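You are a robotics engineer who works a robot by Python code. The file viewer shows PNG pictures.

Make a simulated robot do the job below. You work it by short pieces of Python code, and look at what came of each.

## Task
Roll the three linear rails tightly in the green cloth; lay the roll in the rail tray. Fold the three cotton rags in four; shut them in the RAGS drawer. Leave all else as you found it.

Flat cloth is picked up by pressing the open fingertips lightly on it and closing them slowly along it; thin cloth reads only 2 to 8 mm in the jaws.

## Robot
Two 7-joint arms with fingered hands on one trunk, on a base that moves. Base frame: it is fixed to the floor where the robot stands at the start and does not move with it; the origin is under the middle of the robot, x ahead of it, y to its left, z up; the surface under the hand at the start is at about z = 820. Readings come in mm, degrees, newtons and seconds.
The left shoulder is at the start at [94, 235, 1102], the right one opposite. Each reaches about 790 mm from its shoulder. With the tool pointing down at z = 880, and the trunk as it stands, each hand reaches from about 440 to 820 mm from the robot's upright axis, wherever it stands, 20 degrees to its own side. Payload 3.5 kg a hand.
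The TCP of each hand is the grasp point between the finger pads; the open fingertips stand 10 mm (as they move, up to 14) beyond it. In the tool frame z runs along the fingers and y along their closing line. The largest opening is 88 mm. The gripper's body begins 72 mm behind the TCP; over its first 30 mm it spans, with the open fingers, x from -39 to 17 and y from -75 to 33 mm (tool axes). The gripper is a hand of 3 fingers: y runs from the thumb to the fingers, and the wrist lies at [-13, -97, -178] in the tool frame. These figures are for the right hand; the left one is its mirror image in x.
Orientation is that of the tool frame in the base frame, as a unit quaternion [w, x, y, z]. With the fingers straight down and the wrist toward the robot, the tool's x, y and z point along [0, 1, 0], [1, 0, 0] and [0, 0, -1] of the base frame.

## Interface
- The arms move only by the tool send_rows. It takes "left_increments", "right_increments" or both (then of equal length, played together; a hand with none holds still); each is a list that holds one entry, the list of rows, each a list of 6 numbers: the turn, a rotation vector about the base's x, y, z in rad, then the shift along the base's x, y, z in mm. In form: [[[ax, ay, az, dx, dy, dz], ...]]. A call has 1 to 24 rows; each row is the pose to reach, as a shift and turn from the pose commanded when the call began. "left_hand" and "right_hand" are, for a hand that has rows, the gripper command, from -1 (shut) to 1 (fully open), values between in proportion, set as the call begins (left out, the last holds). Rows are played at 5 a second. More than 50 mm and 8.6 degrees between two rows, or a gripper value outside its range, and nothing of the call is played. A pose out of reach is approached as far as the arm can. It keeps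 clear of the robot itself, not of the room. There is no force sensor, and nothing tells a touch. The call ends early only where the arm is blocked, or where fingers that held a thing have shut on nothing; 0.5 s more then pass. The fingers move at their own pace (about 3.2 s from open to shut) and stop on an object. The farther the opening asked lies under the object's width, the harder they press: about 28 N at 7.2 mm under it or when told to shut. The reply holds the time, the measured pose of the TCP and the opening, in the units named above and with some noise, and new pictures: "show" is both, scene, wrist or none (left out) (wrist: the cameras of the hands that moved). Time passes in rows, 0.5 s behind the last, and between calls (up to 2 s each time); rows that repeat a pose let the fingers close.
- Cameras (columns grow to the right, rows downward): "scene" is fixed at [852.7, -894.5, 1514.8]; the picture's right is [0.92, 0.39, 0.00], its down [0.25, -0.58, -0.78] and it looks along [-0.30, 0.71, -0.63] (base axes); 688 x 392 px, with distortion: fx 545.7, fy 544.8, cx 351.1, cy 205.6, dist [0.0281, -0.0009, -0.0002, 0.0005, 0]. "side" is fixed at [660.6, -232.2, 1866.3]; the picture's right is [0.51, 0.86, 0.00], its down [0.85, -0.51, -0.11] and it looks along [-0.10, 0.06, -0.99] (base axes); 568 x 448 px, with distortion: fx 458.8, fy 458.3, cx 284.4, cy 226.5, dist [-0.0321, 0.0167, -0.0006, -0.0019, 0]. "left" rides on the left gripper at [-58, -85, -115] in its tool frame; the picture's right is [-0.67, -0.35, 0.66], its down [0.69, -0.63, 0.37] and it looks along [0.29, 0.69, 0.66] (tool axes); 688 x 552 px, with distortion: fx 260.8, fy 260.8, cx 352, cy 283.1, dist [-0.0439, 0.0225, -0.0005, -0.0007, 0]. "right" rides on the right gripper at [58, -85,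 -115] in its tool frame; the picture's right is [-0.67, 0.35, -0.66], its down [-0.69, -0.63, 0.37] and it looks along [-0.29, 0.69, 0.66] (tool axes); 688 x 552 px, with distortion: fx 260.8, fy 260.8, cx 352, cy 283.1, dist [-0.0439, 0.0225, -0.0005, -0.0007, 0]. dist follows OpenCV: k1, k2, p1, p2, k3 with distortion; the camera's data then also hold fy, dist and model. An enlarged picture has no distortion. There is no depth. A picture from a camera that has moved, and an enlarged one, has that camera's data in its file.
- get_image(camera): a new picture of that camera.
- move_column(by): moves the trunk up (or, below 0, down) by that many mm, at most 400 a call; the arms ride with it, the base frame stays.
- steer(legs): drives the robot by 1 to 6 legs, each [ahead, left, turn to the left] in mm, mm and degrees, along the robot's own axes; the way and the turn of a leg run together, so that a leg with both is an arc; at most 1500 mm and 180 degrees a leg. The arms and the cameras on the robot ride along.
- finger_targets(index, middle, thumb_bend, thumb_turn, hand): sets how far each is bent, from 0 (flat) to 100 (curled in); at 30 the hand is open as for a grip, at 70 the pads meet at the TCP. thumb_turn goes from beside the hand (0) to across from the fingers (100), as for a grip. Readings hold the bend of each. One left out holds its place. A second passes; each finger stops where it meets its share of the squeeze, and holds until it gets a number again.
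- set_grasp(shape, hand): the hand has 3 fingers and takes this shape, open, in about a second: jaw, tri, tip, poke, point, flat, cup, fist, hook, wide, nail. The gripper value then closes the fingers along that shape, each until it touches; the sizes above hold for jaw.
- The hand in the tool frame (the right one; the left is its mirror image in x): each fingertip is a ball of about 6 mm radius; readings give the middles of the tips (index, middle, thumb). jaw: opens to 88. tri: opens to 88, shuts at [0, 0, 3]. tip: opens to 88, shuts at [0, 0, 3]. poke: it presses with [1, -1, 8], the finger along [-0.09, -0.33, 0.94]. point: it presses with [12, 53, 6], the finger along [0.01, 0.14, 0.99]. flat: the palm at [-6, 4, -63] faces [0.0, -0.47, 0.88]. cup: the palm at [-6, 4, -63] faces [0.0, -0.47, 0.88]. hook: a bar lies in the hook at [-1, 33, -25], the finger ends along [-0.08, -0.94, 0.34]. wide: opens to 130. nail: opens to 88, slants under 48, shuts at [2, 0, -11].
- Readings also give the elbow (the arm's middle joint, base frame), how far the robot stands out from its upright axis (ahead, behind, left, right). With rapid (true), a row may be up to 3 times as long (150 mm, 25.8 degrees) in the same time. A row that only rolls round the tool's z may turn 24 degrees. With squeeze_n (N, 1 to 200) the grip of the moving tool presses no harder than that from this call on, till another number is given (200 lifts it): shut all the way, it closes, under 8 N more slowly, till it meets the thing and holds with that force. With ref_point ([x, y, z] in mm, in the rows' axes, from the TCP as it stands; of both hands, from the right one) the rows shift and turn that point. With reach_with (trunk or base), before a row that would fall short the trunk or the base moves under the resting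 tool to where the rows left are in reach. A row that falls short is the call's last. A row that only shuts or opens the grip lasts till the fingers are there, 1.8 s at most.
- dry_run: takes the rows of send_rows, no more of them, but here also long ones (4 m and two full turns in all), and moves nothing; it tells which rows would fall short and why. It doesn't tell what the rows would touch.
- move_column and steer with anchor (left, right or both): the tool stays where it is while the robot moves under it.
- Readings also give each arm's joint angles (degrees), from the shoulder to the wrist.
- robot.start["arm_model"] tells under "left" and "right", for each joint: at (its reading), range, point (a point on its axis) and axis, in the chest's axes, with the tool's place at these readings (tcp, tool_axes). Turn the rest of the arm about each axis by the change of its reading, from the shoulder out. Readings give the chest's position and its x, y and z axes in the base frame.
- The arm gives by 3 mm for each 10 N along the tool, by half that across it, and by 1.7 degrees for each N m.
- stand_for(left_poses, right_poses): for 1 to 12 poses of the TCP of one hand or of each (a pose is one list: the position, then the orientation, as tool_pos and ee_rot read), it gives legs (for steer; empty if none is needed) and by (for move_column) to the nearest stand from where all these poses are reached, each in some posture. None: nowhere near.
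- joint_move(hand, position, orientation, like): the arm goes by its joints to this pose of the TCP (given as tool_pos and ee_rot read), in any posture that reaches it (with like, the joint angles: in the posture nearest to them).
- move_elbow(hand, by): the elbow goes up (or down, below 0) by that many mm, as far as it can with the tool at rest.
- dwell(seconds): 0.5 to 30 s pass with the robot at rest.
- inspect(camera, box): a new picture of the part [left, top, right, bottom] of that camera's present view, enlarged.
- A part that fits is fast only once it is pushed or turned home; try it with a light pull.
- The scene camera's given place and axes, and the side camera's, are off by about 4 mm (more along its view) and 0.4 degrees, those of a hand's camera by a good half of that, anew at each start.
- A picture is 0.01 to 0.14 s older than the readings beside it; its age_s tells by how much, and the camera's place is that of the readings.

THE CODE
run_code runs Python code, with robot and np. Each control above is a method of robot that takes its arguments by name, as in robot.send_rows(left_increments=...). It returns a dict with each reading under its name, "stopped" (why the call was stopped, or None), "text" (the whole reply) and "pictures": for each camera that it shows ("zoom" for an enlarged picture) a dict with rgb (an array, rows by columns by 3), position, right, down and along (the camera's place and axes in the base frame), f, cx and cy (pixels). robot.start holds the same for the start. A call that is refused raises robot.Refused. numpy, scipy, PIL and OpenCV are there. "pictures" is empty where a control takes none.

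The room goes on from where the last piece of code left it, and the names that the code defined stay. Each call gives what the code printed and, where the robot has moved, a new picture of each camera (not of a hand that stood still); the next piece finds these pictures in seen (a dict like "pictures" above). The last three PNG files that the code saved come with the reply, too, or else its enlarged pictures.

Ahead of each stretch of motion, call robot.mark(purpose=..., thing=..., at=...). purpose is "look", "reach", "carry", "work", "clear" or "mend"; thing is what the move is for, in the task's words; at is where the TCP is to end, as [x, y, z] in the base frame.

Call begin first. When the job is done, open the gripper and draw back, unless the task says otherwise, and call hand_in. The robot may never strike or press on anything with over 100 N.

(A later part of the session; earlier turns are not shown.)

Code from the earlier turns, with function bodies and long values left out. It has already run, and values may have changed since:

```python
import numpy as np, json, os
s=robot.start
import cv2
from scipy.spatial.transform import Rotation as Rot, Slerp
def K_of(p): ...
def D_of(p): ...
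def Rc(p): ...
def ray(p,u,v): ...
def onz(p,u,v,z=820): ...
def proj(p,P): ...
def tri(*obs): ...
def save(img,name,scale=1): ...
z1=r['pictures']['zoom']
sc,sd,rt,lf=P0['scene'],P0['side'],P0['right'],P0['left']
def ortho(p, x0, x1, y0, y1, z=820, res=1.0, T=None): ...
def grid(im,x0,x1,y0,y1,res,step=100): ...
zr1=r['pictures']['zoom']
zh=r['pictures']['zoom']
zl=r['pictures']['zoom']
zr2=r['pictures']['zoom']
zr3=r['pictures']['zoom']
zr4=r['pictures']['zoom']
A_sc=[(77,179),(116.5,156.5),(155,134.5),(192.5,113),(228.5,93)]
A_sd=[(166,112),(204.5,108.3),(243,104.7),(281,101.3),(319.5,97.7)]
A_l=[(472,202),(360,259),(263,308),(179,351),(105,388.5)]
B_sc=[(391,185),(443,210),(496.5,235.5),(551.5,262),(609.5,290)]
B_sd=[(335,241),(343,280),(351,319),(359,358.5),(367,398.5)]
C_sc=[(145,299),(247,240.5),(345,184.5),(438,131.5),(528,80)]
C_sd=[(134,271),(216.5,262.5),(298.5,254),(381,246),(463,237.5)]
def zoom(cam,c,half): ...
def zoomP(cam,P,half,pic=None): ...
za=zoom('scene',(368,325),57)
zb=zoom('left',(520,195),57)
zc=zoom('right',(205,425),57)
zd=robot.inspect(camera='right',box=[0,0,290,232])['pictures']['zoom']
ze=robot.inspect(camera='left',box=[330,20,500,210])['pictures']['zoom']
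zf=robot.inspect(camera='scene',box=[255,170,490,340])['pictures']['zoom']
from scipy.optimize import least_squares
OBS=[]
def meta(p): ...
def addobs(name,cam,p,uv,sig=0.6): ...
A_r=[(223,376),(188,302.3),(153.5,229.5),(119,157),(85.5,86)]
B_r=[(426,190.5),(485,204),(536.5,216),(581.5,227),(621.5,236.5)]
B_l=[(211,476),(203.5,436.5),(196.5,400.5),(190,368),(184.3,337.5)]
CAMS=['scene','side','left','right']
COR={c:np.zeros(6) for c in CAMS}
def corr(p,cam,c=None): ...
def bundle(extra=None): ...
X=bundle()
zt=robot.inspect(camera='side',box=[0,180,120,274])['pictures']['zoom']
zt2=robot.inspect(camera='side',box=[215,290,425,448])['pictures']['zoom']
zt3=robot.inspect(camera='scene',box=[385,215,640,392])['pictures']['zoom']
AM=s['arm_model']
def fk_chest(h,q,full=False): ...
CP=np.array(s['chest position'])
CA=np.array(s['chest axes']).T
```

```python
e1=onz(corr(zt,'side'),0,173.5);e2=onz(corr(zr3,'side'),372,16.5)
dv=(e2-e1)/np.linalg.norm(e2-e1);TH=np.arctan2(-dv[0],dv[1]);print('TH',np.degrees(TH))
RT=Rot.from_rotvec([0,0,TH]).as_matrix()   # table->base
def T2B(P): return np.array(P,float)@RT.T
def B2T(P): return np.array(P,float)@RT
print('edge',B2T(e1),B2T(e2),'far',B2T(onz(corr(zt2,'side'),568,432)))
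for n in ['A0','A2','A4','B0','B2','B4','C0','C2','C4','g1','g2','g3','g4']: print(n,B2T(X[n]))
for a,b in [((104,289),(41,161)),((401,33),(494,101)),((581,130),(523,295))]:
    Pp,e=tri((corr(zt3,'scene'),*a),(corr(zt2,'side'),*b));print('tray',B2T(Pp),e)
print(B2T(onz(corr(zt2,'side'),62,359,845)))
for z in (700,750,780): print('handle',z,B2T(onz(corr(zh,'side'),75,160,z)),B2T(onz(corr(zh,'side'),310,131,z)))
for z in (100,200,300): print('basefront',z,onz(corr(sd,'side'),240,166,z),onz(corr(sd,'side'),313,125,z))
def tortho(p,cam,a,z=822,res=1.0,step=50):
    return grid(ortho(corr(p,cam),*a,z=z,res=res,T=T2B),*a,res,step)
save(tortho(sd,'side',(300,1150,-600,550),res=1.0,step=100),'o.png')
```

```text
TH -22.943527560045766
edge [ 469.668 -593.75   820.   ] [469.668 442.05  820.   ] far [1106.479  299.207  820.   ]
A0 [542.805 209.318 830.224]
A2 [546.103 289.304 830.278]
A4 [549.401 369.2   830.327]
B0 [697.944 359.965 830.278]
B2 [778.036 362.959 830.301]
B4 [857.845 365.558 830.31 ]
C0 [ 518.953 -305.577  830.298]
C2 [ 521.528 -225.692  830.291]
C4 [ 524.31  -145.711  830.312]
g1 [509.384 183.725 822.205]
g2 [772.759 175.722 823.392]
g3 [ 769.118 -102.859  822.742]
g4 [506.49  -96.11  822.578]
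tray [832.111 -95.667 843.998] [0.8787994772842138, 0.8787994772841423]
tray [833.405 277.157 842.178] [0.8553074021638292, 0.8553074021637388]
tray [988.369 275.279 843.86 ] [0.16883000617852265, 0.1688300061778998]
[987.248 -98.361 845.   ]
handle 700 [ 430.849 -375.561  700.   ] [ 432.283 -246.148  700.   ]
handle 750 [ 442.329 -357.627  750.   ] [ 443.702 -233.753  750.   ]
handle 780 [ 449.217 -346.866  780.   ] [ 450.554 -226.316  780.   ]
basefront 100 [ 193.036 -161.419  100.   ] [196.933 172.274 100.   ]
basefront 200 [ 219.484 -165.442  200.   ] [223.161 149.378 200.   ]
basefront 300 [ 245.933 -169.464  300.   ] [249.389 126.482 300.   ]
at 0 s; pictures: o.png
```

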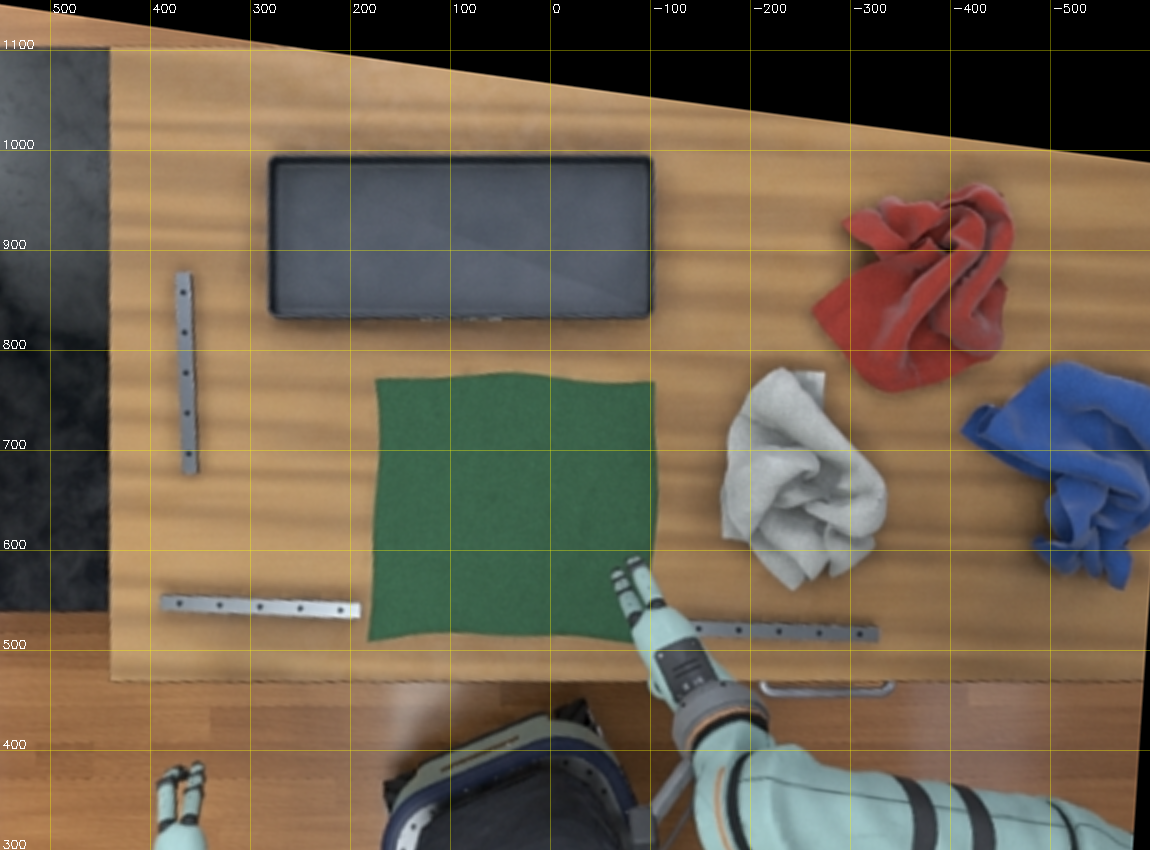

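```python
R0=np.array([[0,1,0],[1,0,0],[0,0,-1.]]).T
def Rz(a): return Rot.from_euler('z',a,degrees=True).as_matrix()
def Ry(a): return Rot.from_euler('y',a,degrees=True).as_matrix()
def Rx(a): return Rot.from_euler('x',a,degrees=True).as_matrix()
def ori(yaw=0,pitch=0,roll=0):
    # table frame. pitch>0: top of hand leans ahead (tool z points back); roll>0: top of hand leans to the right
    return Rz(yaw)@Ry(pitch)@Rx(roll)@R0
def quat(R): x,y,z,w=Rot.from_matrix(R).as_quat();return [float(w),float(x),float(y),float(z)]
def qmat(q): return Rot.from_quat([q[1],q[2],q[3],q[0]]).as_matrix()
def ik(h,P,R,q0,iters=60):
    lim=np.array(AM[h]['range']);q=np.array(q0,float)
    for it in range(iters):
        p,Rt,pts,axs=fk_chest(h,q,True)
        e=np.r_[P-p,200*Rot.from_matrix(R@Rt.T).as_rotvec()]
        if np.linalg.norm(e)<0.5: break
        J=np.vstack([np.cross(axs,p-pts).T,200*axs.T])
        n=np.linalg.norm(e); e=e*min(1,80/n)
        free=np.ones(7)
        for k in range(2):
            Jf=J*free;dq=np.degrees(Jf.T@np.linalg.solve(Jf@Jf.T+100*np.eye(6),e))
            hit=((q+dq<lim[:,0]+2)|(q+dq>lim[:,1]-2))
            if not hit.any() or k==1:break
            free[hit]=0
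        q=np.clip(q+dq,lim[:,0]+2,lim[:,1]-2)
    p,Rt=fk_chest(h,q)
    return q,np.linalg.norm(np.r_[P-p,200*Rot.from_matrix(R@Rt.T).as_rotvec()])
def chain(h,poses,stand,q0,cp=CP,ca=CA,verbose=True):
    # poses in table frame, stand=(u,v) with heading along u
    q=np.array(q0,float);p,Rt=fk_chest(h,q);out=[]
    for P,R in poses:
        Pc=ca.T@(np.array(P,float)-[stand[0],stand[1],0]-cp);Rcx=ca.T@R
        rv=Rot.from_matrix(Rcx@Rt.T).as_rotvec();n=int(max(np.linalg.norm(Pc-p)/40,np.degrees(np.linalg.norm(rv))/10))+1
        for k in range(1,n+1): q,e=ik(h,p+(Pc-p)*k/n,Rot.from_rotvec(rv*k/n).as_matrix()@Rt,q,30)
        p,Rt=fk_chest(h,q);out.append((q,e))
        if verbose: print(h[0],np.round(P),'err %.1f'%e,np.round(q),'elbow',np.round(cp+ca@fk_chest(h,q,True)[2][3]))
    return out
for st in [(30,45),(70,45)]:
    print(st)
    chain('right',[((521,-226,830),ori()),((600,40,830),ori()),((520,-60,830),ori()),((620,-60,860),ori()),((760,-60,830),ori()),((520,-60,830),ori()),((600,-45,830),ori(0,30)),((910,5,835),ori())],st,s['right_joint angles'])
    chain('left',[((546,289,830),ori()),((600,40,830),ori()),((778,363,830),ori(88)),((600,40,840),ori()),((778,363,830),ori(-92)),((600,40,840),ori()),((520,140,830),ori()),((760,140,830),ori()),((910,175,835),ori())],st,s['left_joint angles'])
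```

```text
(30, 45)
r [ 521 -226  830] err 0.0 [  53.   80.  -54.  125. -158.   75. -132.] elbow [ 222. -507. 1062.]
r [600  40 830] err 0.0 [  91.   33.  -83.   93. -160.   88. -118.] elbow [ 390. -286. 1069.]
r [520 -60 830] err 0.2 [  96.   54.  -97.  122. -162.   84. -101.] elbow [ 359. -379. 1123.]
r [620 -60 860] err 0.0 [  99.   51.  -92.  100. -147.   73. -115.] elbow [ 368. -360. 1130.]
r [760 -60 830] err 0.3 [  94.   30.  -87.   48. -127.   57. -144.] elbow [ 394. -263. 1075.]
r [520 -60 830] err 0.0 [  98.   54.  -99.  122. -161.   83.  -99.] elbow [ 360. -376. 1130.]
r [600 -45 830] err 0.2 [ 100.   40.  -94.   74. -109.   80. -147.] elbow [ 388. -304. 1118.]
r [910   5 835] err 242.9 [  85.    3.    7.   30. -162.   59. -167.] elbow [ 378. -167. 1023.]
l [546 289 830] err 0.0 [ 53.  71. -50. 120.  65. -83.  90.] elbow [ 248.  486. 1028.]
l [600  40 830] err 0.0 [  76.   26.  -61.   91.   65. -104.  106.] elbow [371. 275. 987.]
l [778 363 830] err 42.7 [ 93.  29. -90.  25.  95. -94. 136.] elbow [ 393.  264. 1066.]
l [600  40 840] err 0.0 [ 98.  33. -90.  92.  75. -83. 116.] elbow [ 395.  271. 1101.]
l [778 363 830] err 82.7 [ 86.  46. -77.  29. 153. -79. -77.] elbow [ 370.  354. 1067.]
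l [600  40 840] err 0.1 [ 118.   28. -116.   92.   80.  -61.  122.] elbow [ 387.  224. 1186.]
l [520 140 830] err 0.0 [ 119.   45. -122.  121.   63.  -66.  140.] elbow [ 369.  312. 1208.]
l [760 140 830] err 0.4 [ 104.   26. -114.   47.  102.  -44.   66.] elbow [ 397.  234. 1113.]
l [910 175 835] err 91.1 [  98.   16. -125.   16.  122.  -29.   40.] elbow [ 391.  199. 1059.]
(70, 45)
r [ 521 -226  830] err 0.0 [  49.   84.  -54.  134. -162.   76. -126.] elbow [ 201. -518. 1074.]
r [600  40 830] err 0.0 [ 109.   34. -106.  102. -147.   75.  -93.] elbow [ 392. -261. 1155.]
r [520 -60 830] err 0.0 [ 110.   51. -113.  130. -162.   80.  -83.] elbow [ 365. -350. 1177.]
r [620 -60 860] err 0.0 [ 112.   52. -110.  110. -144.   66.  -98.] elbow [ 364. -347. 1186.]
r [760 -60 830] err 0.1 [ 103.   37. -106.   67. -123.   51. -123.] elbow [ 392. -287. 1124.]
r [520 -60 830] err 0.0 [ 112.   51. -115.  130. -161.   79.  -81.] elbow [ 365. -345. 1183.]
r [600 -45 830] err 0.3 [ 110.   42. -109.   87.  -98.   67. -135.] elbow [ 382. -306. 1166.]
r [910   5 835] err 76.1 [  89.   12.  -44.   20. -151.   48. -165.] elbow [ 386. -183. 1042.]
l [546 289 830] err 0.0 [ 51.  75. -51. 129.  64. -84.  96.] elbow [ 230.  500. 1040.]
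l [600  40 830] err 0.0 [  74.   28.  -63.  100.   67. -111.  115.] elbow [367. 286. 982.]
l [778 363 830] err 11.2 [  90.   22.  -63.   13.   74. -102.  132.] elbow [ 393.  233. 1054.]
l [600  40 840] err 0.0 [  78.   30.  -66.  101.   70. -110.  117.] elbow [ 374.  288. 1002.]
l [778 363 830] err 56.0 [ 84.  47. -74.  29. 154. -87. -74.] elbow [ 366.  360. 1064.]
l [600  40 840] err 0.1 [ 114.   32. -108.  101.   77.  -73.  130.] elbow [ 390.  246. 1172.]
l [520 140 830] err 0.0 [ 113.   49. -115.  129.   65.  -79.  145.] elbow [ 369.  333. 1185.]
l [760 140 830] err 0.1 [ 105.   34. -110.   66.   86.  -48.   84.] elbow [ 393.  272. 1132.]
l [910 175 835] err 57.6 [ 94.  17. -91.  13.  99. -39.  36.] elbow [ 390.  197. 1054.]
at 0 s; pictures: none, as the robot has not moved
```

```python
def pose7(P,R): return [float(x) for x in T2B(P)]+quat(RT@R)
Ls=[pose7(*x) for x in [((546,289,830),ori()),((600,40,830),ori()),((778,363,830),ori(88)),((520,140,830),ori()),((760,140,830),ori())]]
Rs=[pose7(*x) for x in [((521,-226,830),ori()),((600,40,830),ori()),((520,-60,830),ori()),((760,-60,830),ori())]]
print(robot.stand_for(left_poses=Ls,right_poses=Rs)['text'])
print(robot.stand_for(left_poses=Ls+[pose7((900,175,835),ori())],right_poses=Rs+[pose7((900,5,835),ori())])['text'])
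print(robot.stand_for(left_poses=[pose7((778,363,830),ori(88))])['text'])
print(robot.stand_for(left_poses=[pose7((778,363,830),ori(-92))])['text'])
print(robot.stand_for(left_poses=[pose7((900,175,835),ori())],right_poses=[pose7((900,5,835),ori())])['text'])
def rowto(h,P,R,st=s):
    R1=qmat(st[h+'_ee_rot']);return list(Rot.from_matrix(R@R1.T).as_rotvec())+list(np.array(P)-st[h+'_tool_pos'])
r=robot.dry_run(left_increments=[[rowto('left',[850,100,830],R0)]]);print(r['text'])
r=robot.dry_run(left_increments=[[rowto('left',[520,60,830],R0)]],right_increments=[[rowto('right',[520,-60,830],R0)]]);print(r['text'])
r=robot.dry_run(left_increments=[[rowto('left',[520,80,830],R0)]],right_increments=[[rowto('right',[520,-80,830],R0)]]);print(r['text'])
r=robot.dry_run(left_increments=[[rowto('left',[520,100,830],R0)]],right_increments=[[rowto('right',[520,-100,830],R0)]]);print(r['text'])
```

```text
legs: [[225.0, -75.0, 0.0], [0.0, 0.0, -30.0]]
by: 100.0
legs: None
by: None
legs: [[225.0, -150.0, 0.0]]
by: -100.0
legs: [[300.0, 0.0, 0.0], [0.0, 0.0, -15.0]]
by: -100.0
legs: [[225.0, -75.0, 0.0], [0.0, 0.0, -15.0]]
by: -100.0
left hand would fall short: row 1 (row 1: the arm is stretched; short by 88.0 mm and 0.0 degrees; no clear posture reaches the last pose from here; it does with the base 100.0 mm ahead and 0.0 to the left and the trunk moved by -150.0; with reach_with the robot looks for a place from which the rows are in reach)
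left fingertips at the last pose, as now bent (base frame): [[898.0, 95.0, 829.0], [899.0, 109.0, 828.0], [799.0, 100.0, 830.0]]
every row is in reach
left fingertips at the last pose, as now bent (base frame): [[568.0, 55.0, 829.0], [569.0, 69.0, 828.0], [469.0, 60.0, 830.0]]
right fingertips at the last pose, as now bent (base frame): [[568.0, -54.0, 830.0], [569.0, -68.0, 829.0], [469.0, -59.0, 831.0]]
every row is in reach
left fingertips at the last pose, as now bent (base frame): [[568.0, 75.0, 829.0], [569.0, 89.0, 828.0], [469.0, 80.0, 830.0]]
right fingertips at the last pose, as now bent (base frame): [[568.0, -74.0, 830.0], [569.0, -88.0, 829.0], [469.0, -79.0, 831.0]]
every row is in reach
left fingertips at the last pose, as now bent (base frame): [[568.0, 95.0, 829.0], [569.0, 109.0, 828.0], [469.0, 100.0, 830.0]]
right fingertips at the last pose, as now bent (base frame): [[568.0, -94.0, 830.0], [569.0, -108.0, 829.0], [469.0, -99.0, 831.0]]
at 0 s; pictures: scene, side
```

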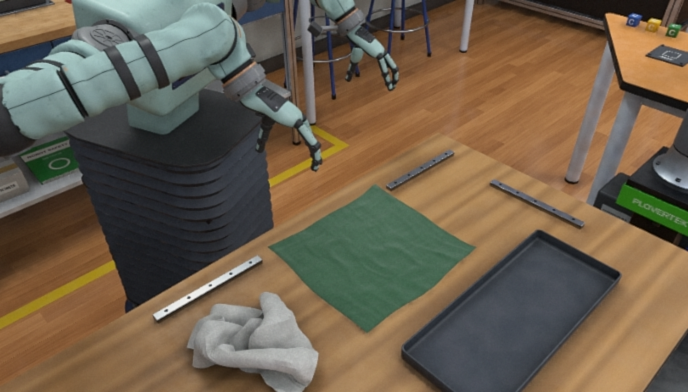

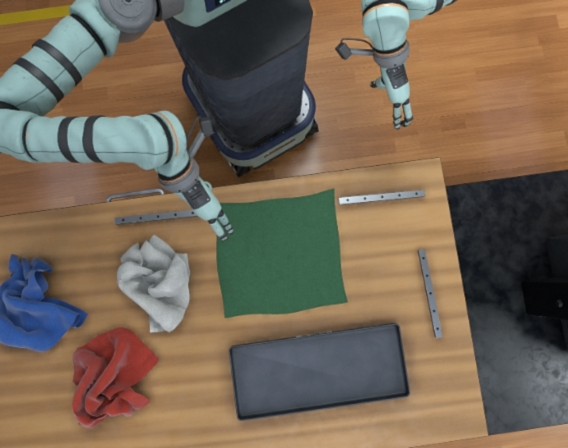

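```python
def emu(stand,L=None,R=None,dz=0):
    kw={}
    for h,ps in(('left',L),('right',R)):
        if ps: kw[h+'_increments']=[[[float(x) for x in rowto(h,np.array(P,float)-[stand[0],stand[1],dz],Rm)] for P,Rm in ps]]
    t=robot.dry_run(**kw)['text']
    return '\n'.join(l for l in t.split('\n') if 'fingertips' not in l)
Lq=[((546,289,880),ori()),((546,289,830),ori()),((600,40,860),ori()),((600,40,830),ori()),((778,363,880),ori(88)),((778,363,830),ori(88)),((600,40,870),ori()),((520,140,830),ori()),((620,140,860),ori()),((760,140,830),ori()),((520,140,830),ori()),((600,125,830),ori()),((900,175,870),ori()),((900,175,835),ori())]
Rq=[((521,-226,880),ori()),((521,-226,830),ori()),((600,40,860),ori()),((600,40,830),ori()),((520,-60,830),ori()),((620,-60,860),ori()),((760,-60,830),ori()),((520,-60,830),ori()),((600,-45,830),ori()),((900,5,870),ori()),((900,5,835),ori())]
for st in [(100,60),(130,60),(160,60)]:
    print(st);print(emu(st,L=Lq));print(emu(st,R=Rq))
```

```text
(100, 60)
left hand would fall short: row 13, 14 (row 13: the arm is stretched; short by 32.0 mm and 0.0 degrees; the last pose is in reach with the trunk moved by -150.0 mm; with reach_with the robot looks for a place from which the rows are in reach)
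right hand would fall short: row 3, 10, 11 (row 3: joint 5 at its end (1 is at the shoulder); short by 256.0 mm and 0.0 degrees; the last pose is in reach with the trunk moved by -100.0 mm; with reach_with the robot looks for a place from which the rows are in reach)
(130, 60)
left hand would fall short: row 14 (row 14: the arm is stretched; short by 18.0 mm and 0.0 degrees; the last pose is in reach with the trunk moved by -100.0 mm; with reach_with the robot looks for a place from which the rows are in reach)
right hand would fall short: row 1, 3, 4, 5, 8, 10, 11 (row 1: joint 4, 5 at its end (1 is at the shoulder); short by 24.0 mm and 0.0 degrees; the last pose is in reach with the trunk moved by -150.0 mm; with reach_with the robot looks for a place from which the rows are in reach)
(160, 60)
left hand would fall short: row 1, 2, 3 (row 1: joint 4, 6 at its end (1 is at the shoulder); short by 60.0 mm and 0.0 degrees; another posture of the arm reaches the last pose; with reach_with the robot looks for a place from which the rows are in reach)
right hand would fall short: row 1, 2, 3, 5, 8 (row 1: joint 4 at its end (1 is at the shoulder); short by 71.0 mm and 0.0 degrees; another posture of the arm reaches the last pose; with reach_with the robot looks for a place from which the rows are in reach)
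at 0 s; pictures: scene, side
```

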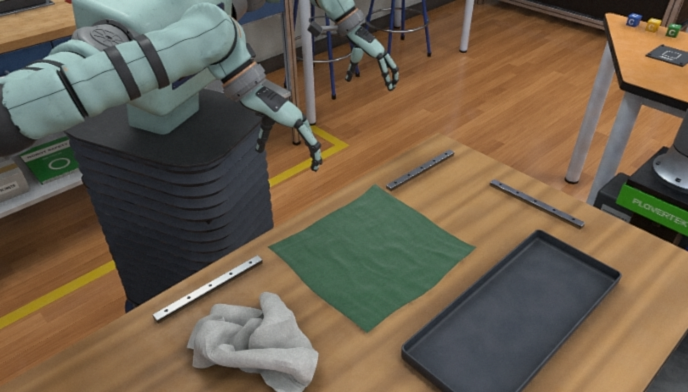

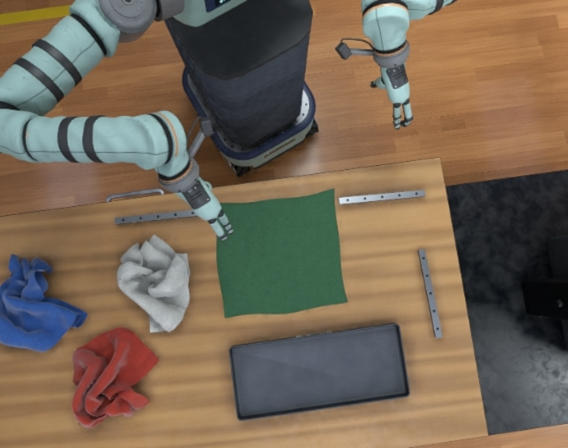

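```python
rng=np.random.default_rng(0)
def sols(h,P,R,stand,n=150,cp=CP,ca=CA):
    Pc=ca.T@(np.array(P,float)-[stand[0],stand[1],0]-cp);Rcx=ca.T@R;lim=np.array(AM[h]['range']);out=[]
    for k in range(n):
        q0=np.array([rng.uniform(30,120),rng.uniform(20,90),rng.uniform(-120,0),rng.uniform(40,130),*rng.uniform(-150,150,3)])
        q,e=ik(h,Pc,Rcx,q0,40)
        if e<1: out.append(np.r_[q,cp+ca@fk_chest(h,q,True)[2][3]])
    return np.array(out)
for P in [(600,40,830),(520,-60,830)]:
    S=sols('right',P,ori(),(100,60),80)
    S=S[np.lexsort((S[:,9],np.sign(S[:,5])))]
    print(P);print(np.round(S[::2]).astype(int))
```

```text
(600, 40, 830)
[[  38   -7  -22  109   29 -128   72  222 -168  831]
 [  35  -16  -16  109   18 -122   60  199 -132  832]
 [  34  -21  -13  108   12 -119   53  186 -111  836]
 [  43    3  -29  109   42 -132   86  253 -211  841]
 [  46    8  -33  109   48 -132   94  271 -235  852]
 [  57   23  -47  110   62 -128  110  320 -288  905]
 [  59   24  -48  110   63 -127  112  324 -292  912]
 [  60   25  -50  110   64 -126  113  328 -295  917]
 [  65   29  -56  110   67 -122  117  343 -307  944]
 [  71   33  -63  110   69 -116  121  357 -315  976]
 [  84   38  -78  111   72 -104  127  379 -317 1044]
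 [  91   39  -86  111   73  -97  129  385 -311 1077]
 [  95   39  -90  111   73  -93  131  388 -306 1095]
 [ 106   38 -102  111   73  -83  134  390 -286 1143]
 [ 113   36 -110  111   73  -75  137  388 -267 1174]
 [ 115   35 -112  111   73  -73  138  387 -260 1183]
 [ 122   31 -120  110   72  -65  141  380 -236 1209]
 [ 141   12 -144  109   64  -36  156  330 -125 1270]
 [  43    2  -28  109  125  132  170  252 -210  840]
 [  56   21  -45  110  149  128 -163  315 -283  898]
 [  63   27  -53  110  160  123 -151  337 -302  932]
 [  64   28  -54  110  162  122 -149  340 -305  939]
 [ 103   38  -99  111 -156   86  -96  390 -292 1131]
 [ 104   38 -100  111 -156   85  -96  390 -291 1134]
 [ 110   37 -107  111 -151   79  -89  389 -275 1161]
 [ 113   36 -110  111 -149   75  -85  388 -267 1174]
 [ 127   28 -126  110 -140   58  -67  371 -211 1231]
 [ 131   24 -131  110 -137   52  -61  362 -189 1245]
 [ 137   18 -138  110 -135   43  -51  346 -154 1262]
 [ 139   15 -141  109 -134   40  -47  338 -139 1267]
 [ 142   11 -145  109 -134   35  -40  327 -120 1271]]
(520, -60, 830)
[[  20   -7  -16  135   33 -136   61  137 -189  796]
 [  19  -11  -14  135   29 -134   55  130 -171  799]
 [  18  -13  -13  135   26 -132   51  125 -158  801]
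 [  25   10  -22  135   51 -144   85  174 -268  803]
 [  17  -16  -12  135   23 -130   47  120 -144  805]
 [  27   15  -25  135   56 -144   92  186 -290  810]
 [  16  -21  -10  134   18 -126   40  113 -123  812]
 [  33   26  -32  136   64 -142  105  219 -341  840]
 [  38   34  -37  136   68 -139  112  241 -370  867]
 [  43   39  -42  136   70 -135  117  258 -388  893]
 [  46   43  -46  136   70 -132  119  269 -398  911]
 [  61   53  -62  137   71 -119  128  306 -419  985]
 [  66   55  -68  137   70 -115  130  315 -420 1009]
 [  70   56  -72  137   70 -112  132  322 -420 1026]
 [  90   58  -93  137   67  -99  139  345 -404 1102]
 [  97   58 -101  137   65  -94  142  351 -393 1128]
 [ 120   49 -126  137   59  -77  154  361 -329 1215]
 [  17  -19  -11  134  109  128  132  116 -132  809]
 [  40   36  -39  136  145  137 -170  248 -378  877]
 [  42   38  -41  136  148  135 -165  256 -385  889]
 [  52   48  -53  136  162  126 -146  286 -410  943]]
at 0 s; pictures: none, as the robot has not moved
```

```python
HS=('left','right')
S=dict(s);CMD={};LOG=[];TIPS=[]
def upd(r):
    global S
    S={**S,**{k:v for k,v in r.items() if k not in('pictures',)}};LOG.append({k:v for k,v in r.items() if k not in('pictures','text')})
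    for h in HS:
        if h+'_fingertips' in r: TIPS.append((h,S[h+'_shape'],S[h+'_width'],S[h+'_bend'],S[h+'_fingertips']))
    if r.get('stopped'): print('STOPPED:',r['stopped'])
    return r
def meas(h): return B2T(S[h+'_tool_pos']),RT.T@qmat(S[h+'_ee_rot'])
def sync(*hs):
    for h in hs or HS: CMD[h]=meas(h)
def eul(R): return Rot.from_matrix(R@R0.T).as_euler('ZYX',degrees=True)
def tipsT(h):
    P,R=meas(h);return P+np.array(S[h+'_fingertips'])@R.T
def rep(hs=HS):
    for h in hs:
        P,R=meas(h);print(h[0].upper(),'t=%.1f'%S['clock'],np.round(P,1),'ypr',np.round(eul(R),1),'dev',np.round(P-CMD[h][0],1),'w',S[h+'_width'],'bend',S[h+'_bend'],'q',np.round(S[h+'_joint angles']).astype(int))
def stand():
    x,y,hd=S['robot x, y, heading'];return np.r_[B2T([x,y,0])[:2],hd-np.degrees(TH)]
def mark(p,thing,at): robot.mark(purpose=p,thing=thing,at=[round(float(x),1) for x in T2B(at)])
def gv(w): return float(np.clip(w/44.-1,-1,1))
def leg_to(u,v,hd=0):
    c=stand();dth=np.radians(hd-c[2]);d=Rz(-(c[2]+np.degrees(dth)/2))[:2,:2]@np.array([u-c[0],v-c[1]])
    k=1 if abs(dth)<1e-6 else (dth/2)/np.sin(dth/2)
    return [float(d[0]*k),float(d[1]*k),float(np.degrees(dth))]
def dense(h,wps,blend=25,start=None):
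    P,R=start or CMD[h];pts=[(np.array(P,float),R)]
    for w in wps:
        if isinstance(w,tuple) and len(w)==2: pts.append((np.array(w[0],float),w[1]))
        else: pts.append((np.array(w,float),pts[-1][1]))
    Ps=np.array([p for p,_ in pts]);Rs=Rot.from_matrix([r for _,r in pts]);n=len(pts)
    L=[max(np.linalg.norm(Ps[i+1]-Ps[i]),5.5*np.degrees((Rs[i+1]*Rs[i].inv()).magnitude()),1e-3) for i in range(n-1)]
    sk=np.r_[0,np.cumsum(L)];sl=Slerp(sk,Rs)
    def lin(x): return np.array([np.interp(x,sk,Ps[:,k]) for k in range(3)])
    def f(x):
        x=min(max(x,0),sk[-1]);p=lin(x)
        for i in range(1,n-1):
            b=min(blend,L[i-1]/2,L[i]/2)
            if abs(x-sk[i])<b:
                t=(x-sk[i]+b)/(2*b);p=(1-t)**2*lin(sk[i]-b)+2*t*(1-t)*Ps[i]+t*t*lin(sk[i]+b)
        return p,sl(x).as_matrix()
    return f,sk[-1]
def prof(Ltot,v,acc=500,dec=300):
    x=np.linspace(0,Ltot,400);xm=(x[1:]+x[:-1])/2
    vel=np.minimum(v,np.minimum(np.sqrt(2*acc*xm),np.sqrt(2*dec*(Ltot-xm))))
    t=np.r_[0,np.cumsum(np.diff(x)/vel)];return t,x
def plan(L=None,R=None,v=200,blend=25,n=None,dec=300):
    fs={h:dense(h,w,blend) for h,w in(('left',L),('right',R)) if w is not None}
    pr={h:prof(fs[h][1],v,dec=dec) for h in fs}
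    N=max(n or 1,max(int(np.ceil(pr[h][0][-1]/0.2)) for h in fs))
    return {h:[fs[h][0](np.interp(pr[h][0][-1]*k/N,*pr[h])) for k in range(1,N+1)] for h in fs}
def rows_of(h,poses):
    P0_,R0_=CMD[h]
    return [[float(x) for x in np.r_[RT@Rot.from_matrix(R@R0_.T).as_rotvec(),T2B(P-P0_)]] for P,R in poses]
def play(tr,lw=None,rw=None,hold=0,**kw):
    tr={h:list(p)+[p[-1]]*hold for h,p in tr.items()};N=len(next(iter(tr.values())));r=None
    nch=int(np.ceil(N/24));cut=np.linspace(0,N,nch+1).round().astype(int)
    for a,b in zip(cut[:-1],cut[1:]):
        k=dict(kw)
        for h in tr: k[h+'_increments']=[rows_of(h,tr[h][a:b])]
        if lw is not None and a==0:k['left_hand']=gv(lw)
        if rw is not None and a==0:k['right_hand']=gv(rw)
        r=upd(robot.send_rows(**k))
        for h in tr: CMD[h]=tr[h][b-1]
        extra=[l for l in r['text'].split('\n') if not any(l.startswith(x) for x in('clock','left_','right_','trunk travel','robot x','stands out','chest'))]
        if extra: print('\n'.join(extra))
        if r.get('stopped'): break
    rep(list(tr));return r
def dry(tr):
    N=len(next(iter(tr.values())));idx=np.unique(np.linspace(0,N-1,min(N,24)).round().astype(int))
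    t=robot.dry_run(**{h+'_increments':[rows_of(h,[tr[h][i] for i in idx])] for h in tr})['text']
    t='\n'.join(l for l in t.split('\n') if 'fingertips' not in l);print('dry(%d rows):'%N,t);return 'every row is in reach' in t
def go(L=None,R=None,v=200,blend=25,n=None,dec=300,check=True,**kw):
    tr=plan(L,R,v,blend,n,dec)
    if check and not dry(tr): raise RuntimeError('not in reach')
    return play(tr,**kw)
sync()
lg=leg_to(100,55);print(lg)
mark('reach','linear rails',(546,289,900))
r=upd(robot.steer(legs=[lg]));print(r['text']);sync();rep();print(stand())
```

```text
[109.10047935457047, 32.07299936960498, -23.043527560045767]
clock: 2.0
left_tool_pos: [587.6, -55.4, 968.0]
left_ee_rot: [0.0, 0.833, 0.553, -0.002]
left_width: 87.5
left_shape: jaw
left_bend: [30.0, 30.0, 30.0, 97.0]
left_fingertips: [[-5.1, 48.9, 1.7], [8.6, 50.4, 2.9], [0.0, -50.5, 1.2]]
left_joint angles: [86.1, 62.0, -56.8, 132.5, 99.2, -116.8, 124.8]
left_elbow: [581.0, 270.0, 1111.0]
right_tool_pos: [451.9, -436.8, 1035.9]
right_ee_rot: [-0.001, 0.833, 0.553, 0.0]
right_width: 87.8
right_shape: jaw
right_bend: [30.0, 30.0, 30.0, 97.0]
right_fingertips: [[5.2, 48.9, 1.9], [-8.5, 49.9, 3.3], [-0.3, -49.6, 0.6]]
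right_joint angles: [76.2, 92.2, -41.4, 125.5, -129.3, 93.7, -151.5]
right_elbow: [104.0, -539.0, 1160.0]
trunk travel left (down, up): [-176.0, 279.0]
robot x, y, heading: [117.1, 11.8, -22.7]
stands out: [550.0, 260.0, 490.0, 580.0]
chest position: [145.1, -4.3, 1095.5]
chest axes: [[0.9013, -0.3799, -0.2082], [0.3885, 0.9214, 0.0006], [0.1916, -0.0814, 0.9781]]
L t=2.0 [562.7 178.  968. ] ypr [ 0.1  0.1 -0.2] dev [0. 0. 0.] w 87.5 bend [30.0, 30.0, 30.0, 97.0] q [  86   62  -57  132   99 -117  125]
R t=2.0 [ 586.4 -226.1 1035.9] ypr [0.1 0.1 0.1] dev [0. 0. 0.] w 87.8 bend [30.0, 30.0, 30.0, 97.0] q [  76   92  -41  126 -129   94 -152]
[103.236  56.515   0.244]
at 2 s; pictures: scene, right, left, side
```

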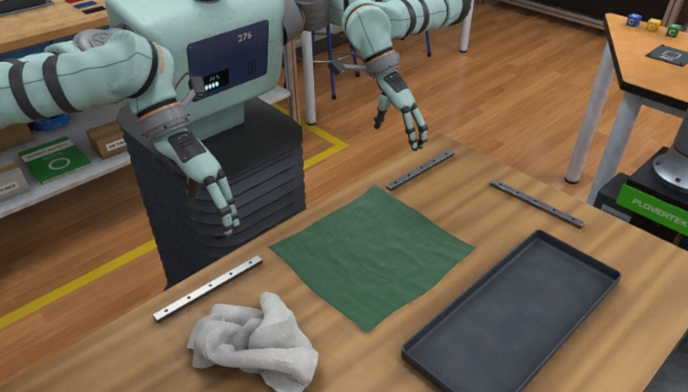

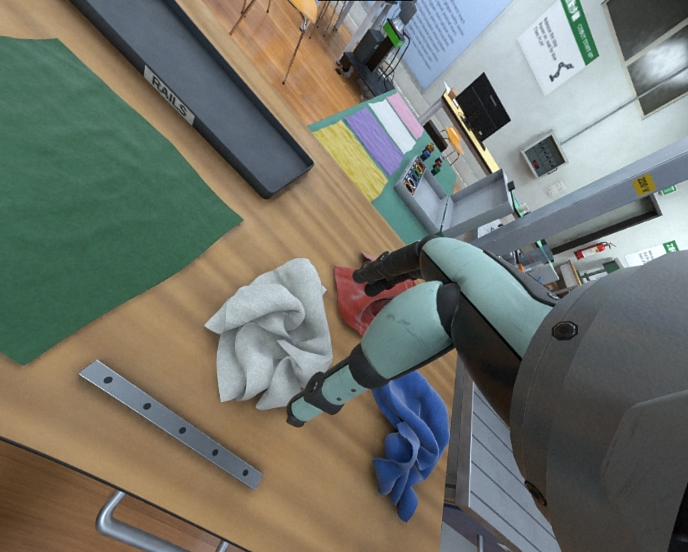

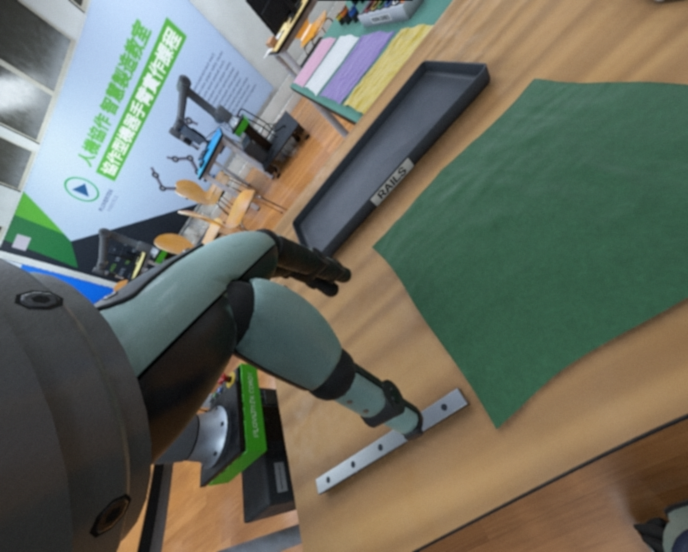

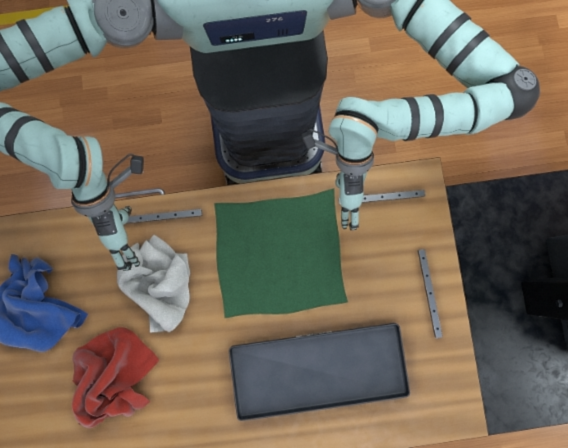

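```python
def find_hole(p,uv,rad=14):
    g=cv2.GaussianBlur(p['rgb'].astype(np.float32).mean(2),(0,0),1.0);u,v=int(round(uv[0])),int(round(uv[1]))
    if not(rad<u<g.shape[1]-rad and rad<v<g.shape[0]-rad): return None
    w=g[v-rad:v+rad+1,u-rad:u+rad+1];k=rad//2;c=cv2.GaussianBlur(w,(0,0),2)[k:-k,k:-k];j,i=np.unravel_index(c.argmin(),c.shape);j+=k;i+=k
    lo=w[j,i];hi=np.median(w);m=(w<(lo+hi)/2).astype(np.uint8);n,lab=cv2.connectedComponents(m);ys,xs=np.nonzero(lab==lab[j,i])
    return np.array([u-rad+xs.mean(),v-rad+ys.mean()])
def overlay(p,cam,ptsB,name,col=(255,0,0)):
    im=p['rgb'].copy()
    for q in proj(corr(p,cam),ptsB): cv2.drawMarker(im,(int(round(q[0])),int(round(q[1]))),col,cv2.MARKER_CROSS,9,1)
    save(im,name)
zR=robot.inspect(camera='right',box=[70,340,290,516])['pictures']['zoom']
zL=robot.inspect(camera='left',box=[300,350,510,518])['pictures']['zoom']
for p,cam,a in((zR,'right','C'),(zL,'left','A')):
    for i in range(5):
        uv=proj(corr(p,cam),X[f'{a}{i}'])[0];f=find_hole(p,uv,18);print(a,i,uv,f,B2T(onz(corr(p,cam),*f,830.3))-B2T(X[f'{a}{i}']),'raw',B2T(onz(p,*f,830.3))-B2T(X[f'{a}{i}']))
overlay(zR,'right',[X[f'C{i}'] for i in range(5)],'a.png');overlay(zL,'left',[X[f'A{i}'] for i in range(5)]+[X['g1']],'b.png')
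```

```text
C 0 [543.471 411.616] [542.939 412.782] [-0.33  -0.039  0.002] raw [3.35  2.349 0.002]
C 1 [449.861 348.947] [449.863 349.963] [-0.22  -0.179  0.044] raw [3.485 1.772 0.044]
C 2 [348.506 280.57 ] [348.956 281.787] [-0.194 -0.347  0.009] raw [3.538 1.208 0.009]
C 3 [238.812 206.176] [239.152 207.519] [-0.229 -0.338  0.059] raw [3.531 0.861 0.059]
C 4 [118.027 124.527] [119.156 126.468] [-0.234 -0.599 -0.012] raw [ 3.555  0.286 -0.012]
A 0 [466.77  185.343] [467.104 184.963] [ 0.011 -0.171  0.076] raw [-3.411 -1.39   0.076]
A 1 [359.426 253.782] [366.802 264.201] [-3.342 -0.688  0.072] raw [-6.823 -1.463  0.072]
A 2 [262.161 315.371] [262.911 314.918] [-0.024 -0.336  0.022] raw [-3.487 -0.668  0.022]
A 3 [174.132 371.645] [175.059 370.748] [ 0.071 -0.429 -0.061] raw [-3.413 -0.344 -0.061]
A 4 [ 94.053 422.195] [ 95.027 421.529] [-0.002 -0.486 -0.027] raw [-3.508 -0.002 -0.027]
at 2 s; pictures: a.png, b.png
```

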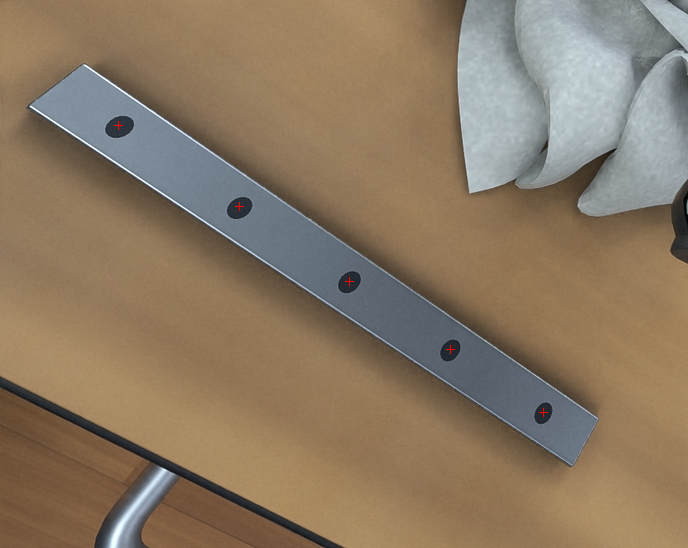

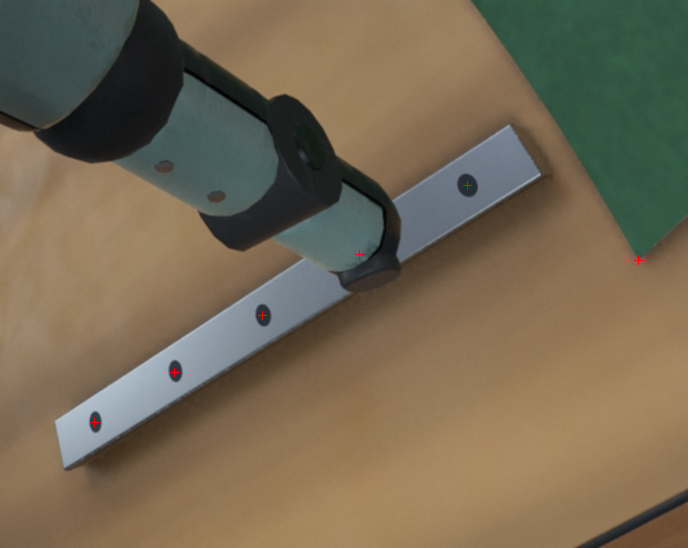

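```python
mark('reach','linear rail (right)',(521.5,-226,945))
p7=pose7((521.5,-226,945),ori(-1.9))
try:
    r=upd(robot.joint_move(hand='right',position=p7[:3],orientation=p7[3:],like=[65,78,-55,133,70,-105,120]))
    print(r['text']);CMD['right']=(np.array([521.5,-226,945.]),ori(-1.9));rep()
except robot.Refused as e: print('refused',e)
```

```text
clock: 6.5
left_tool_pos: [586.6, -54.8, 968.7]
left_ee_rot: [0.0, 0.833, 0.553, -0.002]
left_width: 87.5
left_shape: jaw
left_bend: [30.0, 30.0, 30.0, 97.0]
left_fingertips: [[-5.1, 48.9, 1.7], [8.6, 50.4, 2.9], [0.0, -50.5, 1.2]]
left_joint angles: [86.1, 62.0, -56.7, 132.5, 99.3, -116.9, 124.9]
left_elbow: [581.0, 270.0, 1111.0]
right_tool_pos: [392.4, -411.7, 944.8]
right_ee_rot: [0.001, 0.842, 0.54, 0.0]
right_width: 87.8
right_shape: jaw
right_bend: [30.0, 30.0, 30.0, 97.0]
right_fingertips: [[5.2, 48.9, 1.9], [-8.5, 49.9, 3.3], [-0.3, -49.6, 0.6]]
right_joint angles: [49.2, 98.4, -31.1, 142.8, 88.4, -83.3, 95.4]
right_elbow: [56.0, -538.0, 1145.0]
trunk travel left (down, up): [-176.0, 279.0]
robot x, y, heading: [117.1, 11.9, -22.7]
stands out: [530.0, 260.0, 490.0, 600.0]
chest position: [143.9, -3.7, 1095.2]
chest axes: [[0.9015, -0.38, -0.2073], [0.3885, 0.9214, 0.0006], [0.1908, -0.0811, 0.9783]]
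L t=6.5 [561.6 178.2 968.7] ypr [ 0.1  0.1 -0.2] dev [-1.2  0.2  0.7] w 87.5 bend [30.0, 30.0, 30.0, 97.0] q [  86   62  -57  132   99 -117  125]
R t=6.5 [ 521.8 -226.2  944.8] ypr [-1.7 -0.1 -0.1] dev [ 0.3 -0.2 -0.2] w 87.8 bend [30.0, 30.0, 30.0, 97.0] q [ 49  98 -31 143  88 -83  95]
at 7 s; pictures: scene, right, side
```

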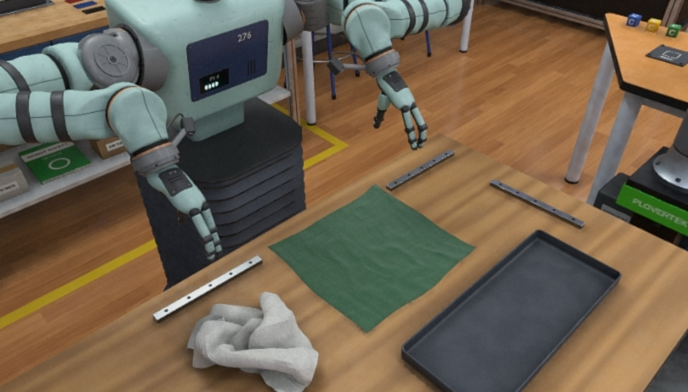

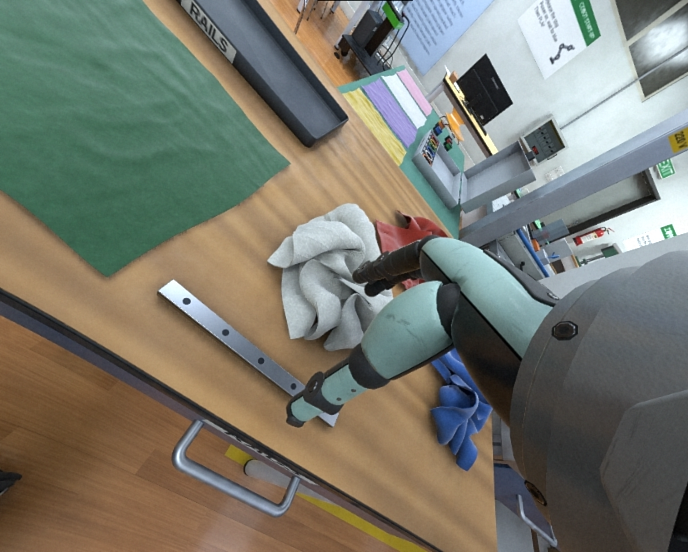

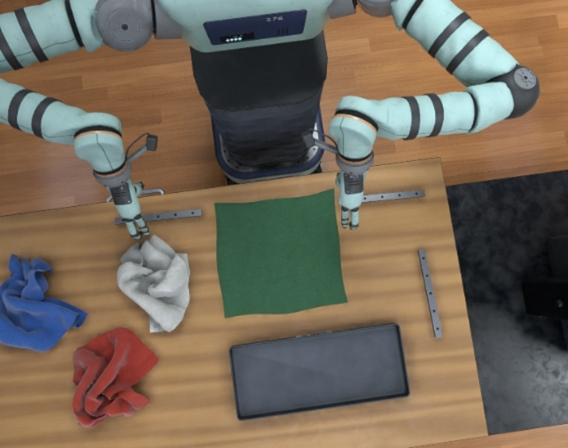

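```python
sync('left')
mark('reach','linear rails',(546.1,289,850))
r=go(L=[((546.1,289,900),ori(-2.4)),((546.1,289,850),ori(-2.4))],R=[((521.4,-226,850),ori(-1.9))],v=160,lw=32,rw=32,n=9)
for h in HS: print(S[h+'_fingertips'],tipsT(h))
zR=robot.inspect(camera='right',box=[240,260,460,436])['pictures']['zoom']
zL=robot.inspect(camera='left',box=[244,260,464,436])['pictures']['zoom']
overlay(zR,'right',[X[f'C{i}'] for i in range(5)]+list(T2B(tipsT('right'))),'a.png');overlay(zL,'left',[X[f'A{i}'] for i in range(5)]+list(T2B(tipsT('left'))),'b.png')
```

```text
dry(9 rows): every row is in reach
left joints allow a turn about the tool's z of: [310.0, -40.0]
right joints allow a turn about the tool's z of: [40.0, -310.0]
L t=9.2 [545.1 288.9 851.5] ypr [-2.4 -0.1 -0.1] dev [-1.  -0.1  1.5] w 30.1 bend [56.0, 56.0, 56.0, 100.0] q [ 51  80 -50 138  67 -86  99]
R t=9.2 [ 521.  -225.7  850.4] ypr [-1.7 -0.1 -0.1] dev [-0.4  0.3  0.4] w 33.2 bend [56.0, 56.0, 55.0, 100.0] q [ 37  88 -39 141  65 -81  98]
[[-5.1, 21.3, 3.0], [9.0, 21.1, 2.8], [-0.5, -23.2, 3.4]] [[566.159 282.963 848.541]
 [566.544 297.059 848.726]
 [521.889 289.404 848.061]]
[[5.0, 21.0, 3.0], [-8.9, 21.4, 2.3], [-0.4, -23.1, 2.6]] [[ 542.128 -221.293  847.43 ]
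 [ 542.112 -235.198  848.146]
 [ 497.886 -225.374  847.762]]
at 9 s; pictures: scene, right, left, side, a.png, b.png
```

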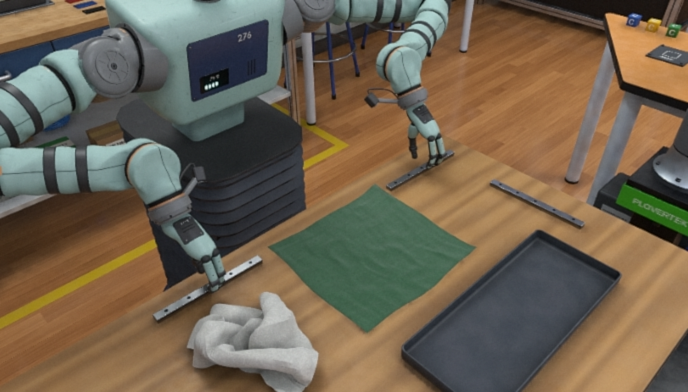

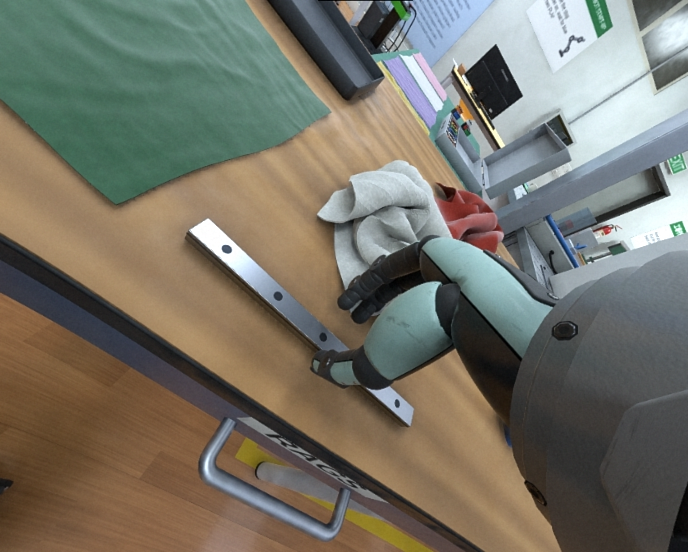

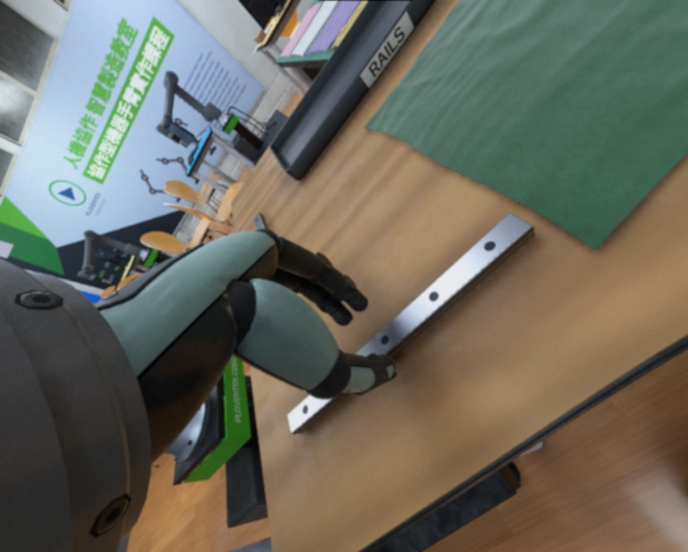

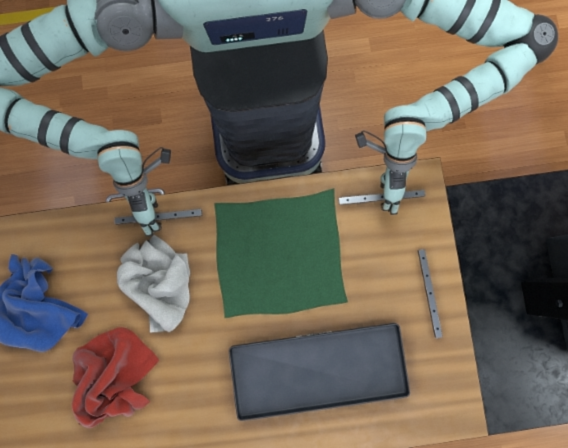

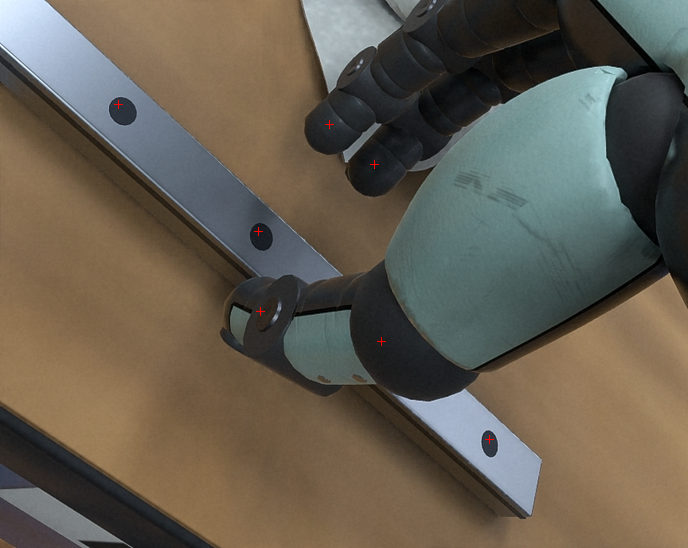

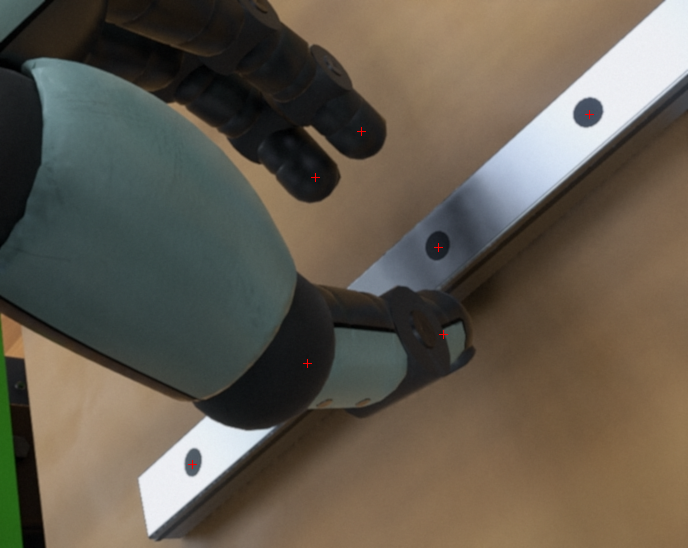

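```python
for cam,a in(('right','C'),('left','A')):
    p=seen[cam]
    zz=robot.inspect(camera=cam,box=[160,200,460,440] if cam=='right' else [270,200,570,440])['pictures']['zoom']
    for i in range(5):
        if (a,i) in(('C',1),('A',3)):continue
        uv=proj(corr(zz,cam),X[f'{a}{i}'])[0];f=find_hole(zz,uv,20)
        if f is not None: print(a,i,uv,f,B2T(onz(corr(zz,cam),*f,830.3))-B2T(X[f'{a}{i}']));addobs(f'{a}{i}',cam,zz,f,1.2)
FT=[('right',zR,(331,128),0),('right',zR,(373,168),1),('left',zL,(361,133),0),('left',zL,(314,177),1)]
FT=[(c,meta(p),uv,T2B(tipsT(c))[i]) for c,p,uv,i in FT]
def extra(C,X_):
    return np.concatenate([(proj(corr(p,c,C[c]),P)[0]-uv)/3. for c,p,uv,P in FT])
X=bundle(extra)
for n in ['A0','A2','A4','B0','B2','B4','C0','C2','C4','g1','g2','g3','g4']: print(n,B2T(X[n]))
zD=robot.inspect(camera='right',box=[0,240,390,552])['pictures']['zoom']
save(zD['rgb'],'a.png')
```

```text
C 0 [541.831 457.64 ] [541.757 461.017] [-0.996 -0.291  0.002]
C 2 [372.857 305.518] [374.786 309.702] [-0.662 -1.158  0.009]
C 3 [270.511 212.956] [273.557 218.003] [-0.631 -1.477  0.059]
C 4 [151.511 105.235] [156.776 112.078] [-0.519 -2.025 -0.012]
A 0 [499.694 106.601] [498.534 105.308] [ 0.42  -0.082  0.076]
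A 1 [371.465 220.091] [370.254 218.952] [0.442 0.019 0.072]
A 2 [261.022 317.349] [261.049 315.593] [ 0.385 -0.289  0.022]
A 4 [ 81.957 475.463] [ 82.204 474.188] [ 0.294 -0.213 -0.027]
rms 0.42606996310071854
scene [-0.08   0.577  1.641  0.078  0.025 -0.017]
side [-0.405 -0.241 -3.012  0.121  0.148  0.167]
left [-0.532 -0.203  4.992 -0.006  0.041 -0.095]
right [-0.318  0.019 -6.101  0.226 -0.298  0.313]
A0 [542.535 208.945 830.727]
A2 [545.904 288.832 830.723]
A4 [549.343 368.761 830.637]
B0 [697.951 359.538 830.666]
B2 [778.077 362.499 830.707]
B4 [857.916 365.061 830.741]
C0 [ 518.23  -306.467  830.671]
C2 [ 520.93  -226.515  830.712]
C4 [ 523.794 -146.516  830.72 ]
g1 [509.018 183.349 822.805]
g2 [772.706 175.242 823.863]
g3 [ 769.16  -103.811  823.575]
g4 [506.017 -96.421 822.82 ]
at 9 s; pictures: a.png
```

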